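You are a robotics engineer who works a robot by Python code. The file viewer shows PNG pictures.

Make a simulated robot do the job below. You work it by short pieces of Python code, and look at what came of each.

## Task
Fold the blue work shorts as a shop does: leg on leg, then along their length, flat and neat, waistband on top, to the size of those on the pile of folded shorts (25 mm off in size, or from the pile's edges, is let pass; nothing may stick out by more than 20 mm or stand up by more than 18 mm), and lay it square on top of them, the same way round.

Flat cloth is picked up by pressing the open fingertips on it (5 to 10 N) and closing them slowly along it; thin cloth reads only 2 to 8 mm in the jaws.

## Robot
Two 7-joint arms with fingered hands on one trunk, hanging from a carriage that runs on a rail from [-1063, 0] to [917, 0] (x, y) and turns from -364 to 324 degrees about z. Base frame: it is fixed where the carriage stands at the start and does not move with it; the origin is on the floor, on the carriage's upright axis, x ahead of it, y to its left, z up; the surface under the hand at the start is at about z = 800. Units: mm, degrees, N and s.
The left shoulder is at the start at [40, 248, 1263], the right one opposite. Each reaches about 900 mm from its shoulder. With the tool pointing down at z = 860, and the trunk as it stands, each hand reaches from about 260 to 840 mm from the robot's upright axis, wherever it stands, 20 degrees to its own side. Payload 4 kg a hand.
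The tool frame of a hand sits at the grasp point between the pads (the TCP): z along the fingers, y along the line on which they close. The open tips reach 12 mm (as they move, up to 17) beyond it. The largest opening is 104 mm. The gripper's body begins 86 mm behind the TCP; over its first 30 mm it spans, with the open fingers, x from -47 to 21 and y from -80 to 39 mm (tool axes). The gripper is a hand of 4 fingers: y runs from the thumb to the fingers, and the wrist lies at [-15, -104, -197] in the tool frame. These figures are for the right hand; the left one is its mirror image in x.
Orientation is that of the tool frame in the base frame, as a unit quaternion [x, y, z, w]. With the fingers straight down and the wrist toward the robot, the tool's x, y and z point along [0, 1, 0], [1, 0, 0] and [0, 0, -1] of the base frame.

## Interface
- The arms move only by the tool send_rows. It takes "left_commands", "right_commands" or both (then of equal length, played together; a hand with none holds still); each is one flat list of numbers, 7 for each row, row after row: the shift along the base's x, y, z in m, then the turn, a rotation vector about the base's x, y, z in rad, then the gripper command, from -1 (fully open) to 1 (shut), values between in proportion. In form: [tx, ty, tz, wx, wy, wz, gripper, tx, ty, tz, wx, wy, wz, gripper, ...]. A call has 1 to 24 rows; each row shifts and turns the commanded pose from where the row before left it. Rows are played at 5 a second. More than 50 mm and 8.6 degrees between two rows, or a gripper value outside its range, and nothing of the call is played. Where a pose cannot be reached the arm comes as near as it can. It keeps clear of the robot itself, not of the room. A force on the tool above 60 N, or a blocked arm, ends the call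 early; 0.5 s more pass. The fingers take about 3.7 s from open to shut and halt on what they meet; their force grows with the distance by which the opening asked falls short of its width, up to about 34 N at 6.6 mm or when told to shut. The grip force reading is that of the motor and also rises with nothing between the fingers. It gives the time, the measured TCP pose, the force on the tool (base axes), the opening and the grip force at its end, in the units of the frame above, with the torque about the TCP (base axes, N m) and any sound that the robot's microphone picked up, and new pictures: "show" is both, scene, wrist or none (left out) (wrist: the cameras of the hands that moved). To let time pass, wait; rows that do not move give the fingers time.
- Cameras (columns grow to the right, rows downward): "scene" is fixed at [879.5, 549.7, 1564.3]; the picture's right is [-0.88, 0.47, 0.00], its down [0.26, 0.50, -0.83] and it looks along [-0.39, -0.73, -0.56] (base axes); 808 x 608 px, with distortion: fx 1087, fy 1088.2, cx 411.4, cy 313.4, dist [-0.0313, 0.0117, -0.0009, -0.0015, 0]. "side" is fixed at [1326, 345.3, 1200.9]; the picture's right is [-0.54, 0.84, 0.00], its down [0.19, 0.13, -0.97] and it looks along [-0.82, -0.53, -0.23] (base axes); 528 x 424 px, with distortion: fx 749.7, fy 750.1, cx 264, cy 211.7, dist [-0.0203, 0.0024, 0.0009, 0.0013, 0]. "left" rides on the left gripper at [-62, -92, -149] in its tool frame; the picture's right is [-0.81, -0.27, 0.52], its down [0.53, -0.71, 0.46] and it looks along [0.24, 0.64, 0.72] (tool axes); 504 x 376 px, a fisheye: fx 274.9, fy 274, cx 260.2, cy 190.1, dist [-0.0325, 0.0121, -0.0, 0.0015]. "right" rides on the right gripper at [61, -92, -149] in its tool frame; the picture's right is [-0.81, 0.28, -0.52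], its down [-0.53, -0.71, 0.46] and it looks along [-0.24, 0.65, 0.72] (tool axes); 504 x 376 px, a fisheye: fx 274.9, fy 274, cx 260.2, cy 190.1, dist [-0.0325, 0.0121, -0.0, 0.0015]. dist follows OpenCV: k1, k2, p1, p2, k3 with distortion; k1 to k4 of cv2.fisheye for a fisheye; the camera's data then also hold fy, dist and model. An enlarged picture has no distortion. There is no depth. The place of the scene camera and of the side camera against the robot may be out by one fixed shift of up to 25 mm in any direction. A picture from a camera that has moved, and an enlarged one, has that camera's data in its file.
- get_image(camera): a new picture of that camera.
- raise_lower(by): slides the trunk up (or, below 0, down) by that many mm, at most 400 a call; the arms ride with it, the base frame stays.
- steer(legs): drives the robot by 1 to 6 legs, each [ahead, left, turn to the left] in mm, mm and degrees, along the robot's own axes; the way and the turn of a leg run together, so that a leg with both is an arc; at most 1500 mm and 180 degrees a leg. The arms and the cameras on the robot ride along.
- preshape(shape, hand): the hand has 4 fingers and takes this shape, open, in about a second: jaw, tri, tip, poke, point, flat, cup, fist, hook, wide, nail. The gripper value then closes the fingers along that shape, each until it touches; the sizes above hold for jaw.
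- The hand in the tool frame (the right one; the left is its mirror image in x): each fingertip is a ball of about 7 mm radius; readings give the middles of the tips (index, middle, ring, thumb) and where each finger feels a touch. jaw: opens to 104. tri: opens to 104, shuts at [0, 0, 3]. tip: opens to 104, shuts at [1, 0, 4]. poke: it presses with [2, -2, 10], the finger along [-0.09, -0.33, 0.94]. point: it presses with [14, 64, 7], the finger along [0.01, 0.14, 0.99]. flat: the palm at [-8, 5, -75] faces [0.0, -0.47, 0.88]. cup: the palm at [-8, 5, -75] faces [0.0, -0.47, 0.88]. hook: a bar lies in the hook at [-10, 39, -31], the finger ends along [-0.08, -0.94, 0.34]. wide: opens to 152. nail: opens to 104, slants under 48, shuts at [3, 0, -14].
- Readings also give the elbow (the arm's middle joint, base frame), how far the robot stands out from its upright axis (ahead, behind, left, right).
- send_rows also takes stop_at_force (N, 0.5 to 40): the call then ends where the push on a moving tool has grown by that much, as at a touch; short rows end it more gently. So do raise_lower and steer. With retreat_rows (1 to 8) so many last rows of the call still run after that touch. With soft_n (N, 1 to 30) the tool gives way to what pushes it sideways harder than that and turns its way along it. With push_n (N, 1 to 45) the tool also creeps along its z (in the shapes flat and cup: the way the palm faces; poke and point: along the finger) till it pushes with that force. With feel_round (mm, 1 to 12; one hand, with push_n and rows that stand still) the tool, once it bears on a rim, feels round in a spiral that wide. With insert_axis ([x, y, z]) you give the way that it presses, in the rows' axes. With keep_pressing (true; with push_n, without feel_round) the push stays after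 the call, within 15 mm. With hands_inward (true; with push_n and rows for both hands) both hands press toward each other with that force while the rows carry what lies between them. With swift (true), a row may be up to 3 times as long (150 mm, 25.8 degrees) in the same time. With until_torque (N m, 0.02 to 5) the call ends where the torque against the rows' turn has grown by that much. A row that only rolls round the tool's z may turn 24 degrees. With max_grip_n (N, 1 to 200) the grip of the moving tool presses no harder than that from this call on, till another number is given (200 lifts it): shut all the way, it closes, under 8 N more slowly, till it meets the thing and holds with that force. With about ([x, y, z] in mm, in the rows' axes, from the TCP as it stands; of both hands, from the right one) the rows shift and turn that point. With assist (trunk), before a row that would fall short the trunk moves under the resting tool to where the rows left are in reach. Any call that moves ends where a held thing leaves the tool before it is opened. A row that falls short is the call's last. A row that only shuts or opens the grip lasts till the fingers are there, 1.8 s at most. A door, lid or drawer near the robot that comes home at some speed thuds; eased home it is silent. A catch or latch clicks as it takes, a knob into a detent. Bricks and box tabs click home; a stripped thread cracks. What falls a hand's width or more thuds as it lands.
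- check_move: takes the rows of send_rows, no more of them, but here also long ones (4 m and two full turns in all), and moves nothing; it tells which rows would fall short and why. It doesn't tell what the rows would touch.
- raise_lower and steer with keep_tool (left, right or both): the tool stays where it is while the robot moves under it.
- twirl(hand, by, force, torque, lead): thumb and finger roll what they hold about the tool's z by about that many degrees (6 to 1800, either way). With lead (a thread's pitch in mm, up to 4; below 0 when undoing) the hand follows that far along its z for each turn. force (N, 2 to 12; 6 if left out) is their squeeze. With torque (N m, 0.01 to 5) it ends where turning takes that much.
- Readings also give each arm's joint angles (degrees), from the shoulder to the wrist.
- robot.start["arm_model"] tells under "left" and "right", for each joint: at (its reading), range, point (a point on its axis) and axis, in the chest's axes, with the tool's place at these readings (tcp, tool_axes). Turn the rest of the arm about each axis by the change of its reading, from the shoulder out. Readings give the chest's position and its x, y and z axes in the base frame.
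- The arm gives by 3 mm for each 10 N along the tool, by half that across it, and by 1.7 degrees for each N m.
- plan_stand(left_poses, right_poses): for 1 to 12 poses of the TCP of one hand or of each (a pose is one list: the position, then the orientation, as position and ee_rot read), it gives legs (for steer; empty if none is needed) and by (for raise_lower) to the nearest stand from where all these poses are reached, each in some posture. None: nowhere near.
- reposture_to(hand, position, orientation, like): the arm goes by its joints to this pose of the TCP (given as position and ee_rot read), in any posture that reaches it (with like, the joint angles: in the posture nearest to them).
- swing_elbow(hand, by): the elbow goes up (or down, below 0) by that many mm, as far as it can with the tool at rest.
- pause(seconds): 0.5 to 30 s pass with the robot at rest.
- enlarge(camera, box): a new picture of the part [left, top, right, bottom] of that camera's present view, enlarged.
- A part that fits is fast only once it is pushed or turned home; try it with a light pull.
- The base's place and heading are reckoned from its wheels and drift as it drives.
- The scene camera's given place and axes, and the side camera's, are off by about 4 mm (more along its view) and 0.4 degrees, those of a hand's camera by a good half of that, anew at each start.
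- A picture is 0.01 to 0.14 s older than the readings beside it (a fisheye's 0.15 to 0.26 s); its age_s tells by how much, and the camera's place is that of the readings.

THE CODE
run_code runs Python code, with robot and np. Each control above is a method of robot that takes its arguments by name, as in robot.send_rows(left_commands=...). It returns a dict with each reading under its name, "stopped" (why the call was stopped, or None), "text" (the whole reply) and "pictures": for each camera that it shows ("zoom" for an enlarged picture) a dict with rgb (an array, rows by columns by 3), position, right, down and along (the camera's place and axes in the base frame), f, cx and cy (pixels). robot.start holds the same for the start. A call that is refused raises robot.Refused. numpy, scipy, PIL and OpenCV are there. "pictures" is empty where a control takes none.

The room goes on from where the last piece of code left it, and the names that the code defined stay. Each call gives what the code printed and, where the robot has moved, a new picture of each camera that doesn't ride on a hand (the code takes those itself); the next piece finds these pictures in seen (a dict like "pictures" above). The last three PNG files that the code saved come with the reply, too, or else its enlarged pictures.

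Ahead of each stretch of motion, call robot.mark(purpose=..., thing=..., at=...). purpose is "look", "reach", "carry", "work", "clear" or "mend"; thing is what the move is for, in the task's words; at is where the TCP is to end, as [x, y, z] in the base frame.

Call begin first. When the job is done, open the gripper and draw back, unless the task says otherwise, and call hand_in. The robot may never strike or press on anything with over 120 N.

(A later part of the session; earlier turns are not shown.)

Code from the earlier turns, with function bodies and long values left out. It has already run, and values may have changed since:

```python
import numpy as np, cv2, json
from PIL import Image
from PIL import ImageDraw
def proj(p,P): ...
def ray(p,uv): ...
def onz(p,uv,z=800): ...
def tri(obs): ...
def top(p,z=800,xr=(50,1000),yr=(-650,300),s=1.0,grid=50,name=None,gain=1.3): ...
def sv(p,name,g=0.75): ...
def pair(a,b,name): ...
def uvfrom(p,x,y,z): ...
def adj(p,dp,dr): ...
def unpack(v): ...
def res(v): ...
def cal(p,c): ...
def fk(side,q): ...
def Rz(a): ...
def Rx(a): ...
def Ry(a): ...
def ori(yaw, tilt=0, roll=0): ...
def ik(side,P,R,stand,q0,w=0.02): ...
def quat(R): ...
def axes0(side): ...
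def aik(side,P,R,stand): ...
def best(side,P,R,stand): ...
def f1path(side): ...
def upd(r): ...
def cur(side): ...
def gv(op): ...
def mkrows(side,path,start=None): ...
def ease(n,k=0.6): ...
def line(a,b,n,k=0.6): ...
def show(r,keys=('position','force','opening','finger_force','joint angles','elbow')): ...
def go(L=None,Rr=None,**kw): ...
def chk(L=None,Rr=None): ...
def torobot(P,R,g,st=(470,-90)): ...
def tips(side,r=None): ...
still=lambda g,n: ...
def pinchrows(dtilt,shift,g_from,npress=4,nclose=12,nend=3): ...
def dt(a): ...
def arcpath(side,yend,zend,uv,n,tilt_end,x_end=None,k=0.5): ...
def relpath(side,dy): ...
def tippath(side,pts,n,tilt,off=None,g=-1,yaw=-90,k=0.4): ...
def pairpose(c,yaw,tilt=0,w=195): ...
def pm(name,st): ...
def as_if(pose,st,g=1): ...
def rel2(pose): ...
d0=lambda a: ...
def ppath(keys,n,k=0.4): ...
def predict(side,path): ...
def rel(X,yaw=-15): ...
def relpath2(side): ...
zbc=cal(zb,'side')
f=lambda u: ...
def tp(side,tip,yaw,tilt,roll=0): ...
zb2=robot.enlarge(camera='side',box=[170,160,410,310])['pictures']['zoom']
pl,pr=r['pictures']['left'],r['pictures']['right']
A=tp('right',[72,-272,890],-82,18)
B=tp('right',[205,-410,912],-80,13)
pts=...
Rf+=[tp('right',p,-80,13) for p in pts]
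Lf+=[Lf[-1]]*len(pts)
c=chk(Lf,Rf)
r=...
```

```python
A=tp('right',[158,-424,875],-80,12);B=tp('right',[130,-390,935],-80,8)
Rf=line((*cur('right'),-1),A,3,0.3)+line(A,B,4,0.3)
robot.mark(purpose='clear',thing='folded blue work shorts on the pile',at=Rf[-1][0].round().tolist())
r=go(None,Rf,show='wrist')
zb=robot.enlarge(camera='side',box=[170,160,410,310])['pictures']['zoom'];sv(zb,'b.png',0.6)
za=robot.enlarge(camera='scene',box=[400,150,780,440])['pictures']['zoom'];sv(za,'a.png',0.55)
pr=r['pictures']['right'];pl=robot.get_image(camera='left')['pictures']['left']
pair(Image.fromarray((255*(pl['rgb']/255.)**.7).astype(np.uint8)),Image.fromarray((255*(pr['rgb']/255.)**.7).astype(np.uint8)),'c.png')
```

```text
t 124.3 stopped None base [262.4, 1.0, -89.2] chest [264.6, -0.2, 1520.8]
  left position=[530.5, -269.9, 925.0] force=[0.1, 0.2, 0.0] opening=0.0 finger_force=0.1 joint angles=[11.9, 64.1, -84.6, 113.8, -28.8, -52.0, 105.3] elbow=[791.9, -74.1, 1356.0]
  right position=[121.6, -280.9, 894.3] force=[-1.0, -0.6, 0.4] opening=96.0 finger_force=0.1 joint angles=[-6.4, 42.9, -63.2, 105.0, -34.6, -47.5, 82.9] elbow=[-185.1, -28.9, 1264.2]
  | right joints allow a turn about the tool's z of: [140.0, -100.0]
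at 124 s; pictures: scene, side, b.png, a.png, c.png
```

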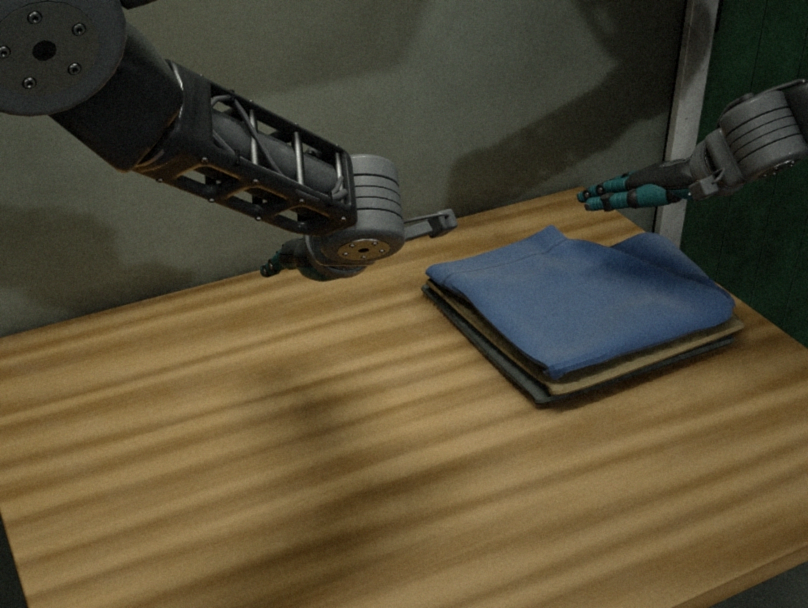

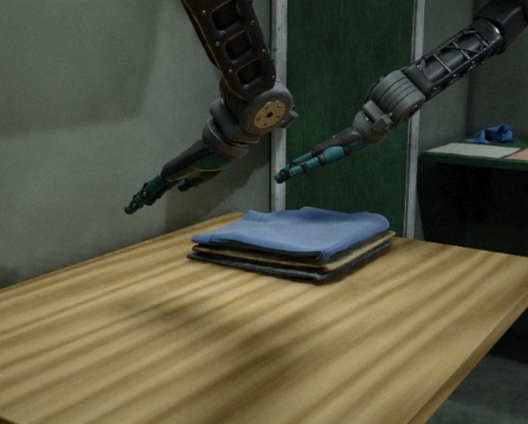

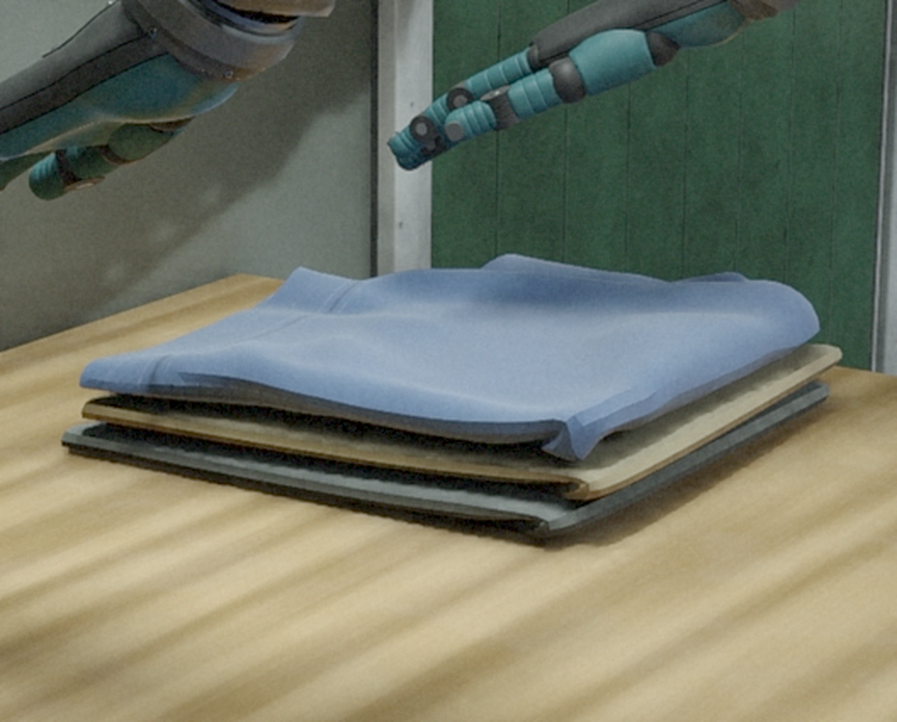

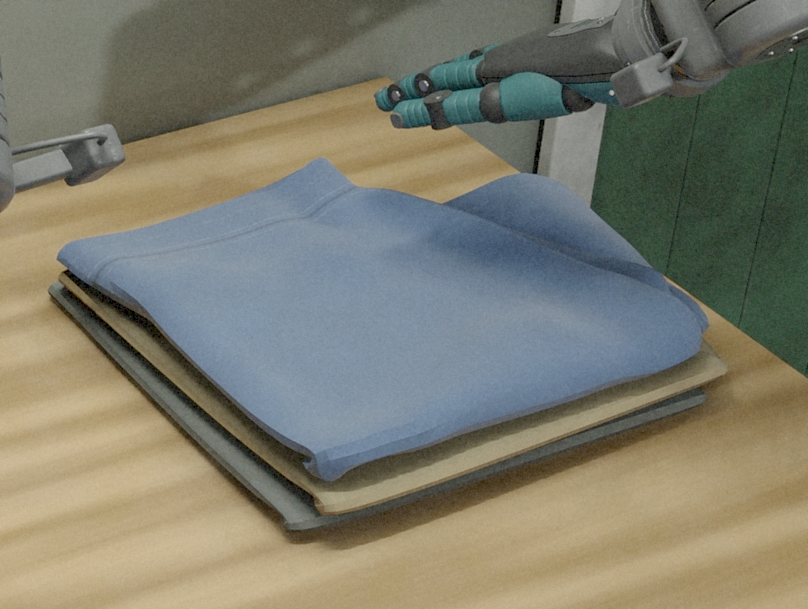

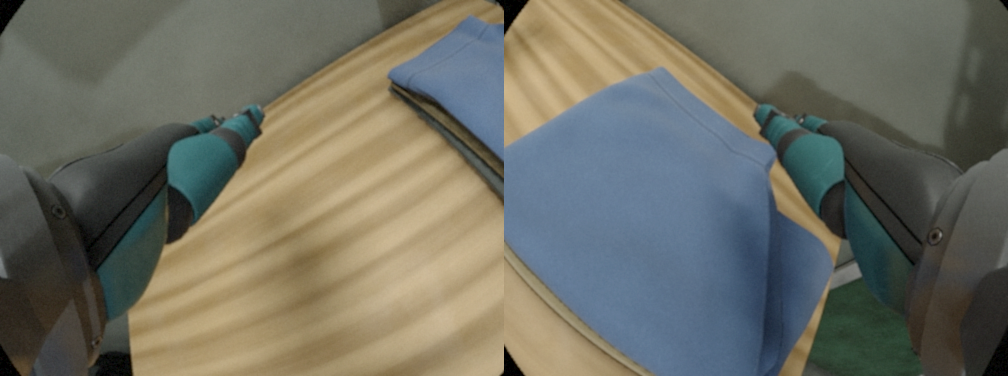

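```python
zr=robot.enlarge(camera='right',box=[130,60,350,376])['pictures']['zoom'];sv(zr,'a.png',0.7)
zl=robot.enlarge(camera='left',box=[380,0,504,210])['pictures']['zoom'];sv(zl,'b.png',0.7)
zb3=robot.enlarge(camera='side',box=[235,190,400,260])['pictures']['zoom'];sv(zb3,'c.png',0.6)
zac=cal(za,'scene');zbc=cal(zb,'side');print(zr['position'],zl['position'])
print('tab',*tri([(zac,(322,158)),(zbc,f((300,267)))]))
print('wb bottom',*tri([(zac,(356,187)),(zbc,f((361,280)))]))
print('waist centre',*tri([(zac,(57,259)),(zbc,f((80,383)))]))
print('fold/centre',*tri([(zac,(330,481)),(zbc,f((581,461)))]))
print('fold/side',*tri([(zac,(708,325)),(zbc,f((819,326)))]))
```

```text
[ 164.7 -167.2 1034.2] [ 469.  -172.6 1070.4]
tab [ 142.5 -434.8  857.4] [0.4 0.4]
wb bottom [ 142.2 -397.5  855.5] [0.1 0.1]
waist centre [ 329.  -432.7  838.3] [0.1 0.1]
fold/centre [ 304.3 -180.8  836.4] [0.2 0.2]
fold/side [  41.8 -191.2  841.6] [4.5 4.5]
at 124 s; pictures: a.png, b.png, c.png
```

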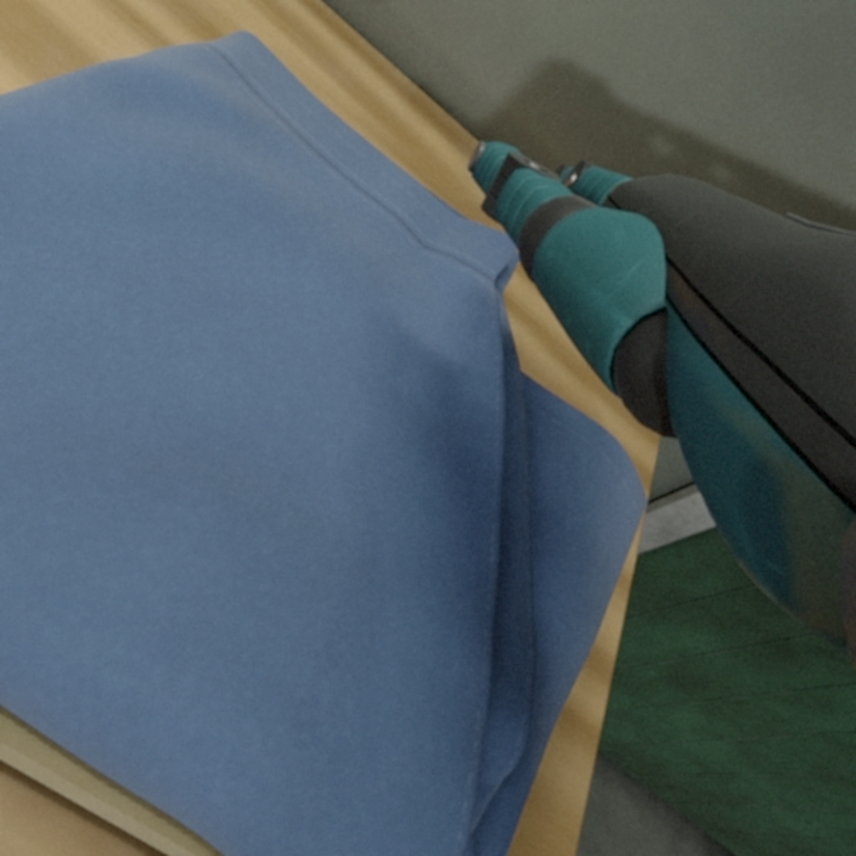

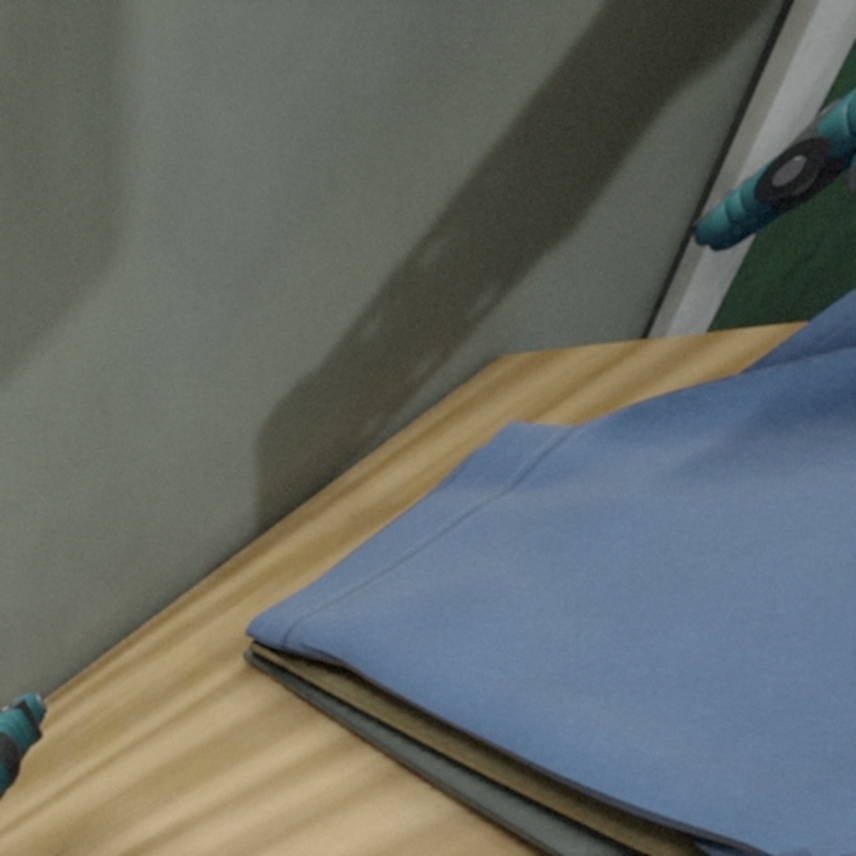

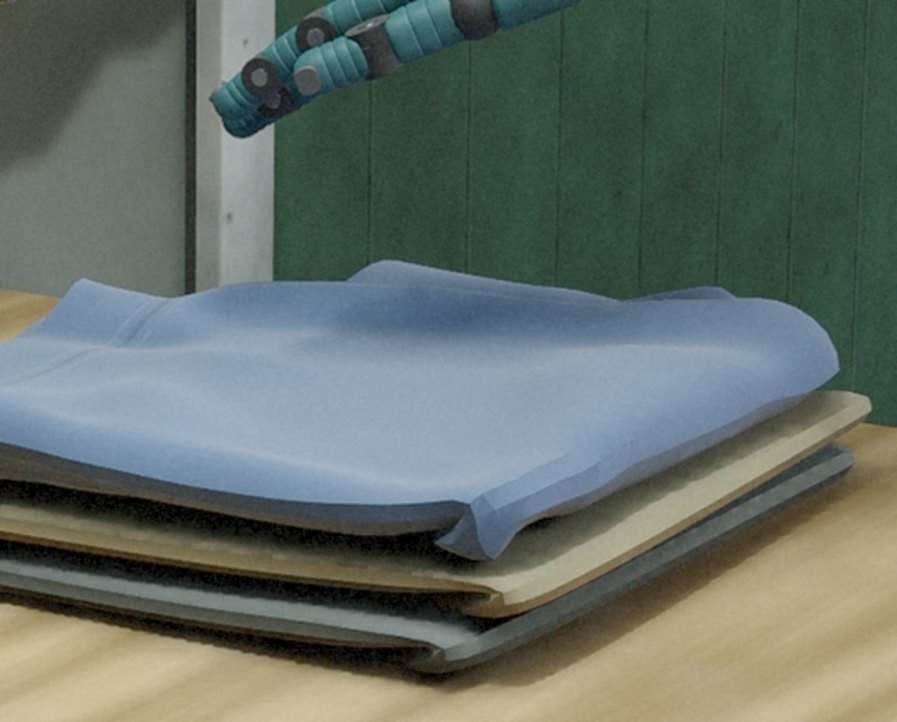

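```python
zb3c=cal(zb3,'side')
def curve(pts,n=150):
    pts=np.array(pts,float);t=np.linspace(0,len(pts)-1,n);return np.array([np.interp(t,np.arange(len(pts)),pts[:,k]) for k in(0,1)]).T
def match(pa,ua,pb,cb):
    o=[tri([(pa,ua),(pb,b)]) for b in cb];i=int(np.argmin([e[1][0] for e in o]));return o[i]
print('check tab',*tri([(zb3c,f((82,279))),(zr,f((512,242))),(zac,(322,158))]))
top_edge=curve([(495,285),(502,340),(503,450),(497,570),(490,660),(480,750),(470,830),(468,856)])/1.7
low_edge=curve([(505,305),(522,372),(528,480),(534,600),(532,700),(520,765),(490,805)])/1.7
leg_edge=curve([(522,372),(600,425),(630,460),(640,500),(600,620),(555,735),(510,850)])/1.7
for u in[(200,291),(260,281),(340,281),(450,290),(550,299),(640,303)]:print('top edge',u,*match(zb3c,f(u),zr,top_edge))
for u in[(385,260),(470,276),(560,288)]:print('leg edge',u,*match(zb3c,f(u),zr,leg_edge),'| low',*match(zb3c,f(u),zr,low_edge))
for u in[(660,293),(720,287)]:print('low edge',u,*match(zb3c,f(u),zr,low_edge))
for u,x in[((770,298),65),((810,315),60),((485,497),305),((590,455),255),((700,420),180),((60,440),300)]:
    d=ray(zb3c,f(u))[0];print(u,zb3c['position']+d*(x-zb3c['position'][0])/d[0])
# outline over the pile's outline
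I=top(zac,z=845,xr=(-30,400),yr=(-520,-100),s=2,gain=1.7);D=ImageDraw.Draw(I)
K=[(325.6,-435),(313.8,-170),(41.6,-172),(21,-352),(40,-368),(110,-365),(135,-398),(138.5,-439),(325.6,-435)]
D.line([((-100-y)*2,(400-x)*2) for x,y in K],fill=(255,0,0));I.save('a.png')
I=top(zr,z=848,xr=(-30,400),yr=(-520,-100),s=2,gain=1.5);D=ImageDraw.Draw(I);D.line([((-100-y)*2,(400-x)*2) for x,y in K],fill=(255,0,0));I.save('b.png')
```

```text
check tab [ 149.7 -428.   859.7] [2.  2.9 3.2]
top edge (200, 291) [ 144.2 -384.3  859.9] [0.1 0.1]
top edge (260, 281) [ 135.8 -364.9  864.4] [0.1 0.1]
top edge (340, 281) [ 121.9 -340.3  864.5] [0.4 0.4]
top edge (450, 290) [ 104.4 -306.7  862.5] [0.2 0.2]
top edge (550, 299) [  89.5 -274.7  860.2] [0.4 0.4]
top edge (640, 303) [  79.  -245.9  860.6] [0.1 0.1]
leg edge (385, 260) [  58.8 -358.9  858. ] [0. 0.] | low [ 110.8 -329.2  871.6] [0.2 0.2]
leg edge (470, 276) [  28.2 -340.7  848.6] [0.4 0.4] | low [  92.8 -304.9  865.3] [0.2 0.2]
leg edge (560, 288) [  32.4 -300.7  849.7] [0.2 0.2] | low [  76.2 -278.5  861.3] [0.2 0.2]
low edge (660, 293) [  61.8 -246.8  860.7] [0.2 0.2]
low edge (720, 287) [  59.7 -224.9  865.2] [0.1 0.1]
(770, 298) [  65.  -203.5  865.1]
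(810, 315) [  60.  -190.7  859.8]
(485, 497) [ 305.  -182.9  855.6]
(590, 455) [ 255.  -174.4  858. ]
(700, 420) [ 180.  -174.   852.1]
(60, 440) [ 300.  -336.9  848.6]
at 124 s; pictures: a.png, b.png
```

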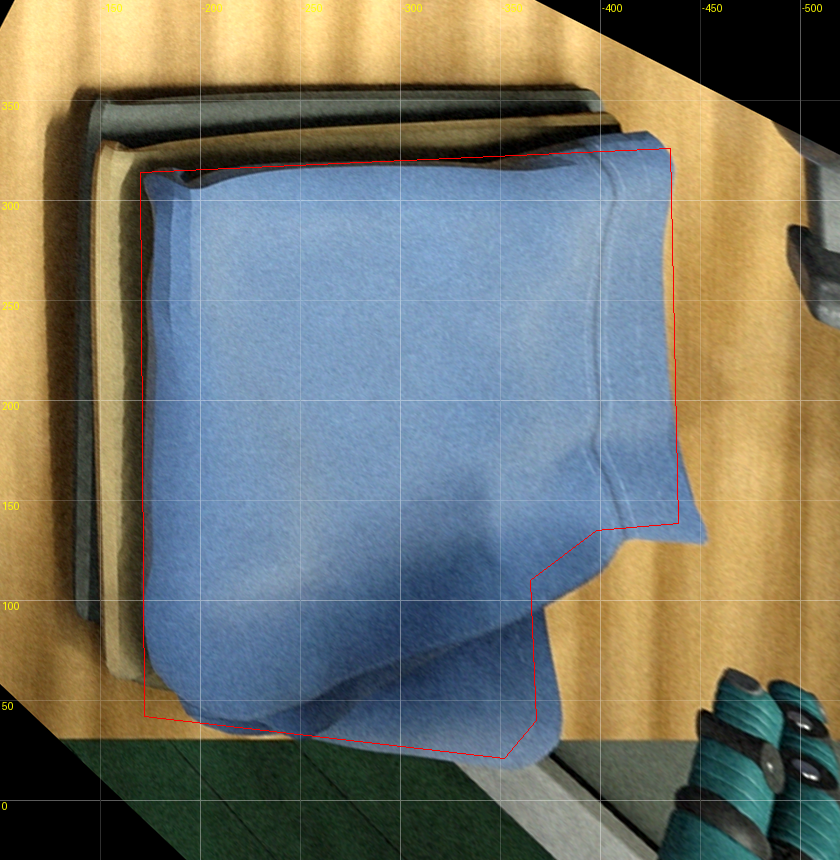

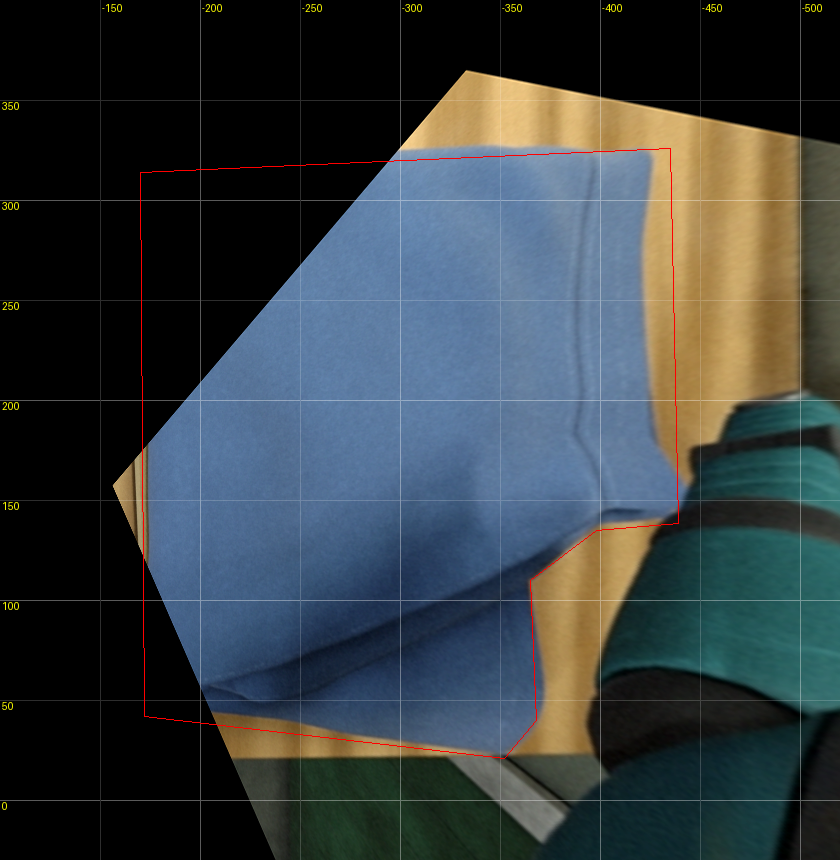

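```python
A=tp('right',[123,-362,892],-67,16);B=tp('right',[122,-360,859],-67,16)
Rf=line((*cur('right'),-1),A,5,0.3)+line(A,B,4,0.3)
c=chk(None,Rf+[tp('right',[122,-360,842],-67,16)])
if 'every row' in c['text']:
    robot.mark(purpose='work',thing='folded blue work shorts: press the hip seam flat',at=Rf[-1][0].round().tolist())
    r=go(None,Rf)
    r=upd(robot.send_rows(right_commands=still(-1,11),push_n=24,show='wrist'));show(r,keys=('position','force','torque'))
    print(tips('right'))
    zb=robot.enlarge(camera='side',box=[200,160,440,300])['pictures']['zoom'];sv(zb,'b.png',0.6)
    za=robot.enlarge(camera='scene',box=[500,170,808,400])['pictures']['zoom'];sv(za,'a.png',0.55)
```

```text
every row is in reach
right fingertips at the last pose, as now bent (base frame): [[138.0, -341.0, 845.0], [121.0, -358.0, 838.0], [97.0, -360.0, 844.0], [147.0, -290.0, 856.0]]
t 126.5 stopped None base [262.4, 1.0, -89.2] chest [264.5, -0.2, 1520.8]
  left position=[530.2, -269.9, 924.9] force=[0.1, 0.2, 0.1] opening=0.0 finger_force=0.0 joint angles=[11.9, 64.1, -84.6, 113.8, -28.8, -52.1, 105.3] elbow=[791.9, -74.1, 1356.0]
  right position=[93.8, -266.8, 812.7] force=[-1.1, -0.3, 0.1] opening=96.0 finger_force=0.1 joint angles=[-9.0, 38.6, -62.6, 80.9, -85.0, -29.2, 123.0] elbow=[-165.1, -15.9, 1251.1]
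  | right joints allow a turn about the tool's z of: [160.0, -100.0]
t 129.2 stopped None base [262.4, 1.0, -89.2] chest [264.0, -1.0, 1520.8]
  left position=[529.5, -270.9, 924.7] force=[0.0, 0.1, 0.1] torque=[-0.02, 0.01, -0.01]
  right position=[93.6, -265.2, 784.1] force=[-1.9, -0.2, 23.9] torque=[-1.74, -0.83, 0.06]
  | right joints allow a turn about the tool's z of: [170.0, -110.0]
[[ 136.2 -336.7  842.4]
 [ 120.  -356.7  843.2]
 [  95.8 -356.2  841.8]
 [ 145.5 -284.5  847.8]]
at 129 s; pictures: scene, side, b.png, a.png
```

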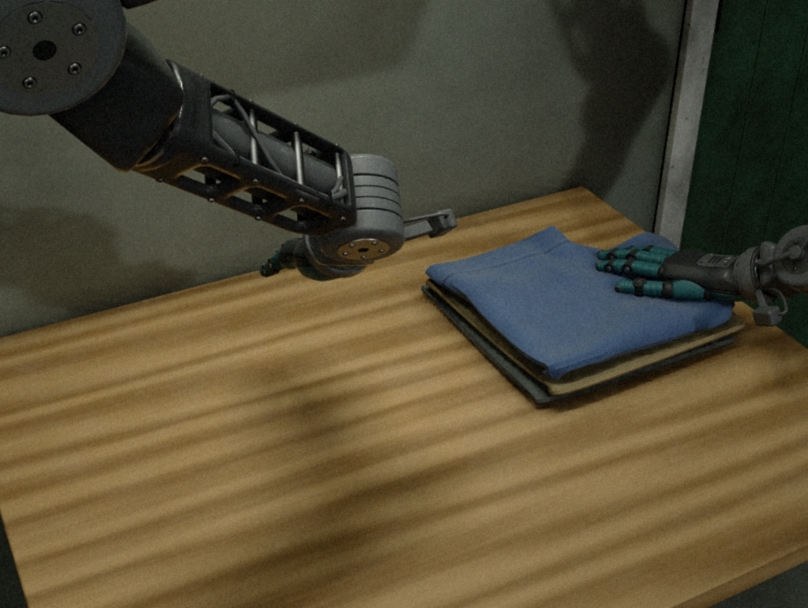

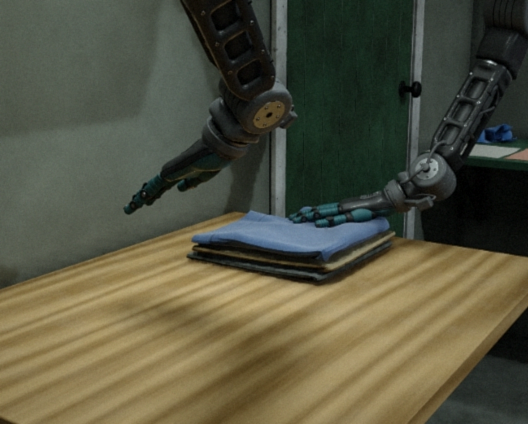

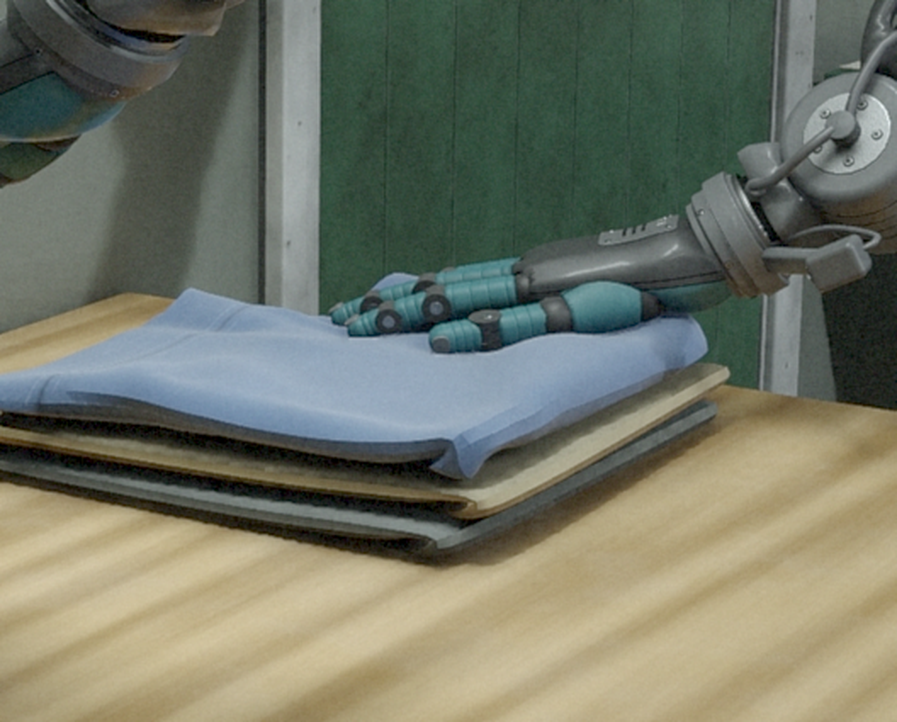

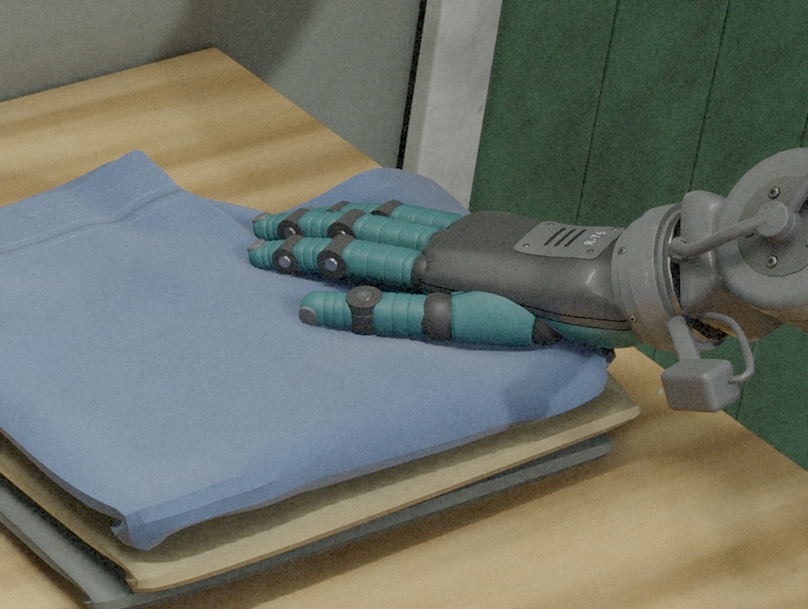

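```python
A=tp('right',[120,-356,878],-67,15);B=tp('right',[115,-375,930],-76,8)
Rf=line((*cur('right'),-1),A,3,0.3)+line(A,B,4,0.3)
robot.mark(purpose='clear',thing='folded blue work shorts on the pile',at=Rf[-1][0].round().tolist())
r=go(None,Rf,show='wrist')
zb4=robot.enlarge(camera='side',box=[235,190,400,260])['pictures']['zoom'];sv(zb4,'c.png',0.6)
zr=robot.enlarge(camera='right',box=[130,60,350,376])['pictures']['zoom'];sv(zr,'a.png',0.7)
za=robot.enlarge(camera='scene',box=[400,150,780,440])['pictures']['zoom'];sv(za,'b.png',0.55)
```

```text
t 131.1 stopped None base [262.4, 1.0, -89.2] chest [264.1, -0.3, 1519.8]
  left position=[529.9, -269.7, 925.0] force=[0.2, 0.4, -0.3] opening=0.0 finger_force=0.0 joint angles=[11.9, 64.2, -84.6, 113.9, -28.8, -52.1, 105.3] elbow=[792.0, -74.0, 1355.0]
  right position=[97.9, -265.5, 885.1] force=[-0.8, -0.2, 0.0] opening=96.0 finger_force=0.1 joint angles=[-8.5, 46.8, -62.1, 105.0, -35.4, -41.7, 82.3] elbow=[-201.9, -23.2, 1278.2]
  | right joints allow a turn about the tool's z of: [150.0, -310.0]
at 131 s; pictures: scene, side, c.png, a.png, b.png
```

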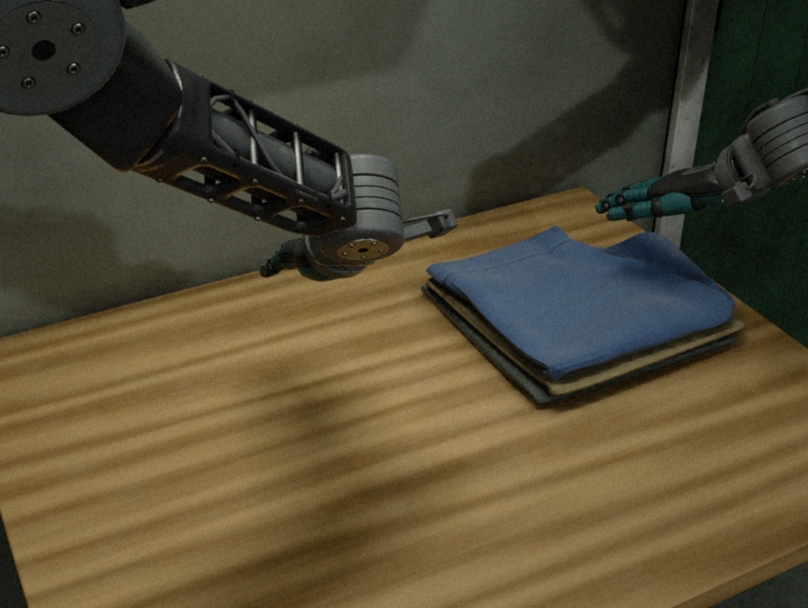

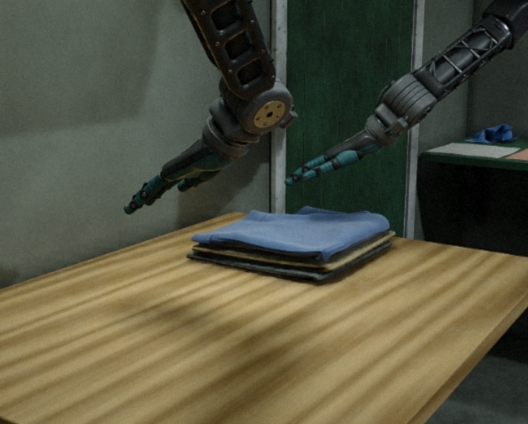

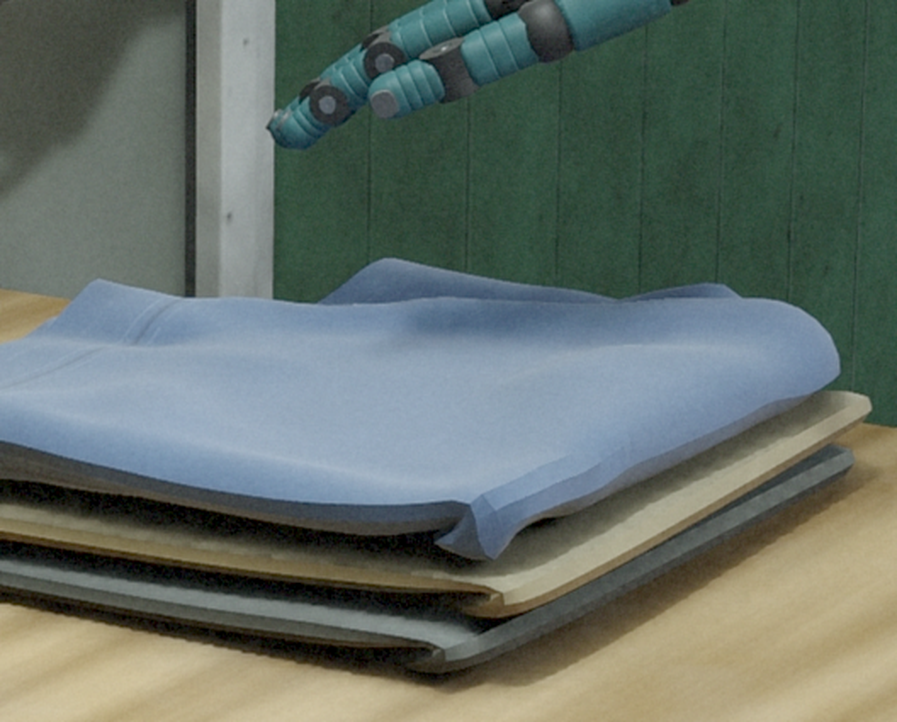

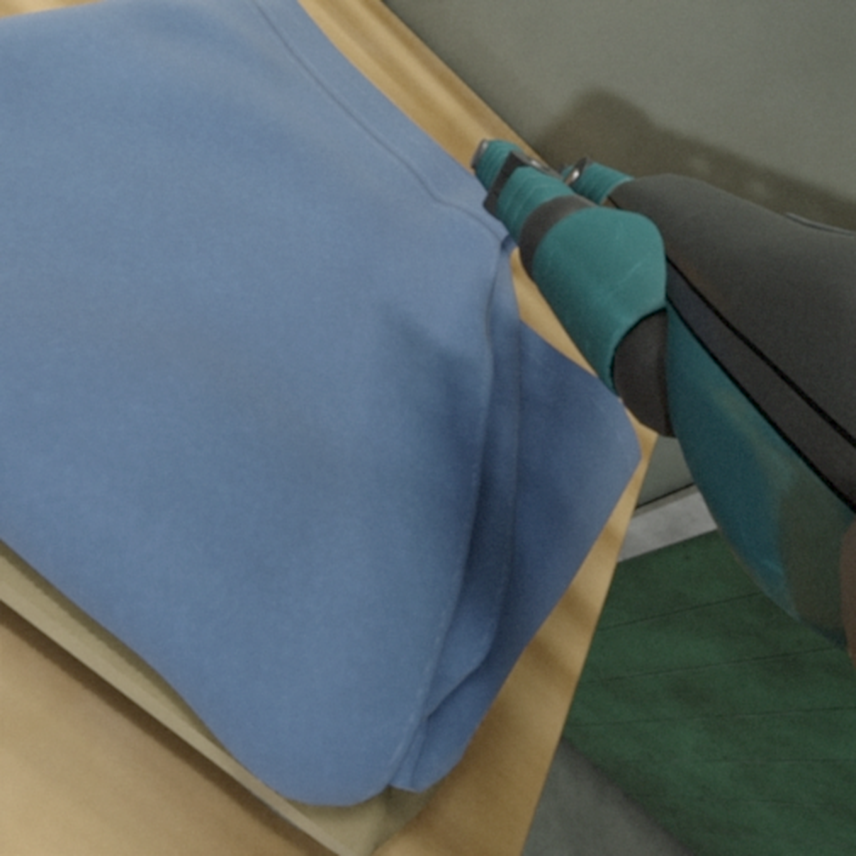

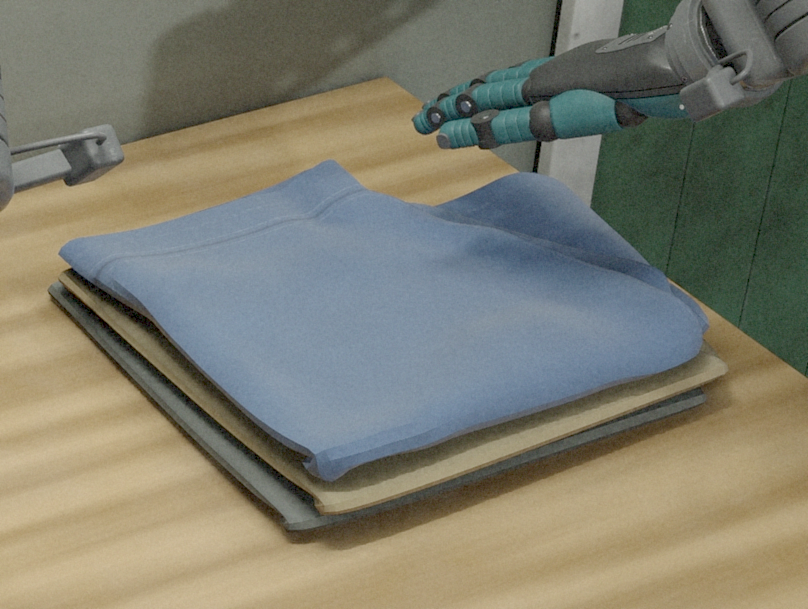

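```python
zb4c=cal(zb4,'side');zac=cal(za,'scene')
print('notch low',*tri([(zb4c,f((722,285))),(zr,f((487,657))),(zac,(662,271))]))
print('tab',*tri([(zb4c,f((98,279))),(zac,(330,160))]))
print('hem bulge',*tri([(zb4c,f((386,258))),(zac,(523,172))]))
top_edge=curve([(497,250),(488,320),(492,370),(478,470),(466,570),(440,650),(420,715),(388,785),(350,805),(300,800),(260,770)])/1.7
for u in[(200,298),(300,303),(440,297),(550,301),(640,301),(720,297),(770,299),(805,312)]:print('top edge',u,*match(zb4c,f(u),zr,top_edge))
sc_edge=curve([(590,264),(630,276),(670,292),(695,312),(702,335)])
for u in[(640,301),(720,297),(770,299),(805,312)]:print('top edge (scene)',u,*match(zb4c,f(u),zac,sc_edge))
print('khaki corner',*tri([(zb4c,f((866,396))),(zac,(722,362))]))
```

```text
notch low [  56.9 -224.   866.2] [1.5 1.4 2.1]
tab [ 139.5 -430.3  857.3] [0.2 0.2]
hem bulge [  37.3 -370.3  852.8] [0.6 0.6]
top edge (200, 298) [ 140.2 -385.4  854.7] [2.1 2.1]
top edge (300, 303) [ 127.7 -353.4  856.4] [0.1 0.1]
top edge (440, 297) [ 104.6 -310.5  859.6] [0.2 0.2]
top edge (550, 301) [  89.2 -275.3  859.5] [0.1 0.1]
top edge (640, 301) [  76.8 -246.6  860.7] [0.3 0.3]
top edge (720, 297) [  71.7 -219.3  864.8] [0.2 0.2]
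top edge (770, 299) [  68.2 -202.3  865.6] [0.2 0.2]
top edge (805, 312) [  65.6 -190.3  862. ] [0.2 0.2]
top edge (scene) (640, 301) [  71.9 -249.2  859.4] [0.1 0.1]
top edge (scene) (720, 297) [  65.1 -222.2  863. ] [0. 0.]
top edge (scene) (770, 299) [  61.8 -205.   863.9] [0. 0.]
top edge (scene) (805, 312) [  58.5 -193.4  860.3] [0.1 0.1]
khaki corner [  45.1 -176.   830.6] [0.8 0.8]
at 131 s; pictures: none, as the robot has not moved
```

```python
A=tp('right',[73,-238,895],-52,22);B=tp('right',[70,-234,860],-50,22.5)
Rf=line((*cur('right'),-1),A,8,0.3)+line(A,B,4,0.3)
c=chk(None,Rf+[tp('right',[70,-234,841],-50,22.5)])
if 'every row' in c['text']:
    robot.mark(purpose='work',thing='folded blue work shorts: press the outer end of the fold flat',at=Rf[-1][0].round().tolist())
    r=go(None,Rf)
    r=upd(robot.send_rows(right_commands=still(-1,11),push_n=22,show='wrist'));show(r,keys=('position','force','torque'))
    print(tips('right'))
    zb=robot.enlarge(camera='side',box=[280,170,480,290])['pictures']['zoom'];sv(zb,'b.png',0.6)
    za=robot.enlarge(camera='scene',box=[600,220,808,380])['pictures']['zoom'];sv(za,'a.png',0.55)
```

```text
every row is in reach
right fingertips at the last pose, as now bent (base frame): [[79.0, -211.0, 843.0], [69.0, -233.0, 842.0], [46.0, -240.0, 842.0], [72.0, -159.0, 849.0]]
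t 134.0 stopped None base [262.4, 1.0, -89.2] chest [264.1, -0.2, 1519.8]
  left position=[529.8, -269.8, 925.1] force=[-0.1, 0.4, -0.1] opening=0.0 finger_force=0.0 joint angles=[11.9, 64.2, -84.6, 114.0, -28.8, -52.1, 105.2] elbow=[792.0, -74.0, 1355.0]
  right position=[18.9, -157.3, 802.4] force=[-0.5, -0.1, -0.4] opening=96.0 finger_force=0.1 joint angles=[-9.2, 47.9, -76.2, 70.7, -126.0, -43.5, 160.5] elbow=[-205.1, -13.1, 1282.2]
  | right joints allow a turn about the tool's z of: [260.0, -100.0]
t 136.7 stopped None base [262.4, 1.0, -89.2] chest [264.0, -0.7, 1519.9]
  left position=[529.8, -270.7, 924.7] force=[0.0, 0.3, 0.0] torque=[-0.05, 0.0, 0.0]
  right position=[20.0, -158.4, 778.2] force=[0.7, -0.6, 20.6] torque=[-1.23, -1.12, 0.16]
  | right joints allow a turn about the tool's z of: [270.0, -110.0]
[[  78.1 -210.2  846.1]
 [  69.1 -233.3  845.7]
 [  44.3 -239.6  842.7]
 [  70.1 -156.7  845.6]]
at 137 s; pictures: scene, side, b.png, a.png
```

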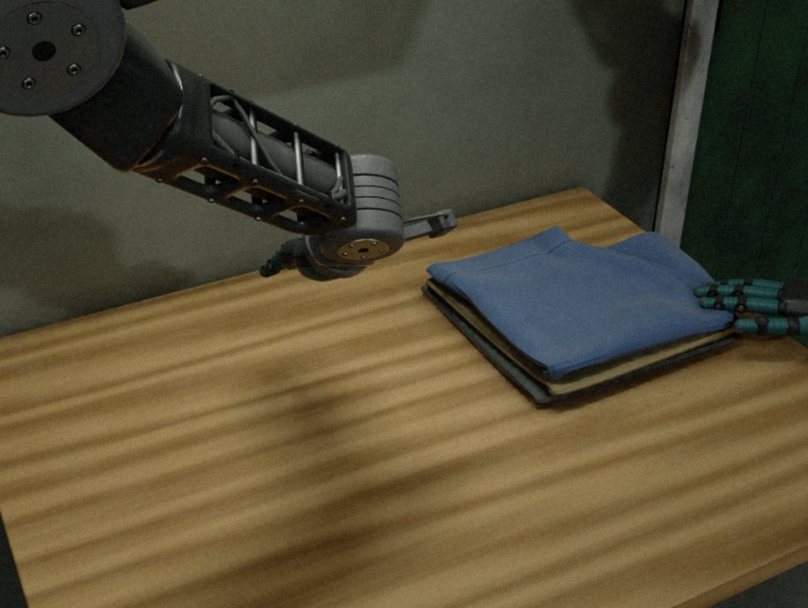

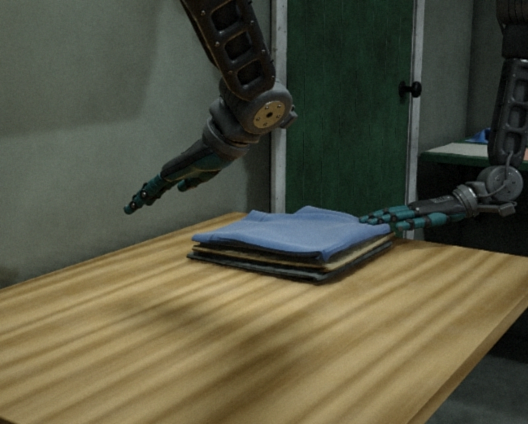

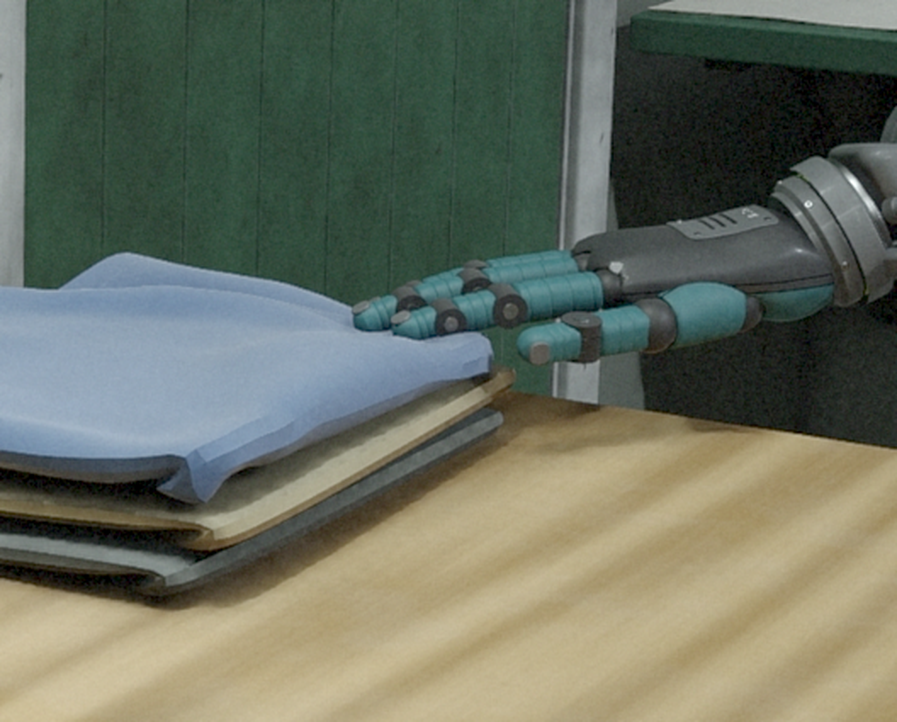

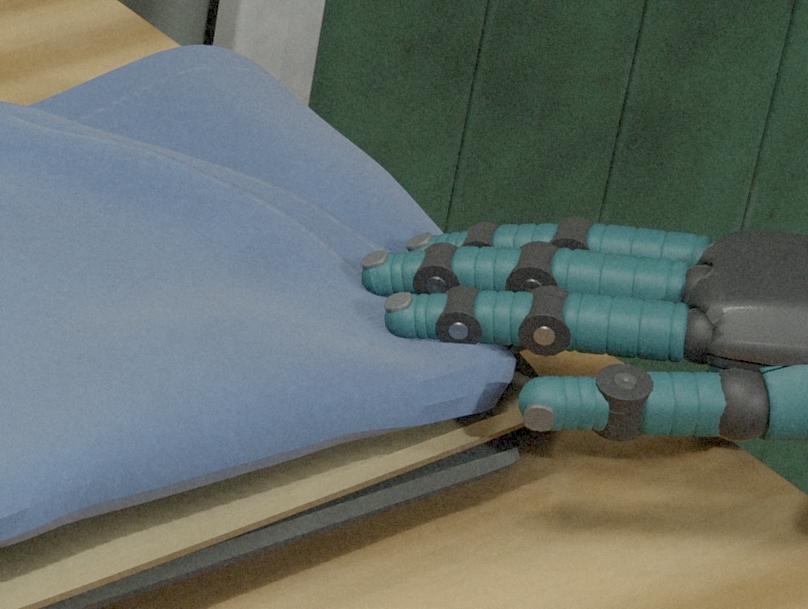

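```python
A=tp('right',[69,-233,880],-50,21);B=tp('right',[70,-235,985],-70,5)
Rf=line((*cur('right'),-1),A,3,0.3)+line(A,B,6,0.4)
robot.mark(purpose='clear',thing='folded blue work shorts on the pile',at=Rf[-1][0].round().tolist())
r=go(None,Rf,show='wrist')
zb5=robot.enlarge(camera='side',box=[235,190,400,260])['pictures']['zoom'];sv(zb5,'c.png',0.6)
zr=robot.enlarge(camera='right',box=[50,40,330,330])['pictures']['zoom'];sv(zr,'a.png',0.7)
za=robot.enlarge(camera='scene',box=[400,150,780,440])['pictures']['zoom'];sv(za,'b.png',0.55)
```

```text
t 139.0 stopped None base [262.4, 1.0, -89.2] chest [264.1, -0.2, 1519.8]
  left position=[530.3, -270.0, 924.7] force=[0.1, 0.2, 0.0] opening=0.0 finger_force=0.0 joint angles=[11.9, 64.2, -84.6, 114.0, -28.8, -52.1, 105.2] elbow=[792.0, -74.0, 1355.0]
  right position=[42.1, -129.1, 948.8] force=[-0.8, -0.2, -0.1] opening=96.0 finger_force=0.2 joint angles=[-32.0, 65.2, -56.5, 122.8, -52.1, -43.4, 93.1] elbow=[-267.9, 24.9, 1376.0]
  | right joints allow a turn about the tool's z of: [170.0, -50.0]
at 139 s; pictures: scene, side, c.png, a.png, b.png
```

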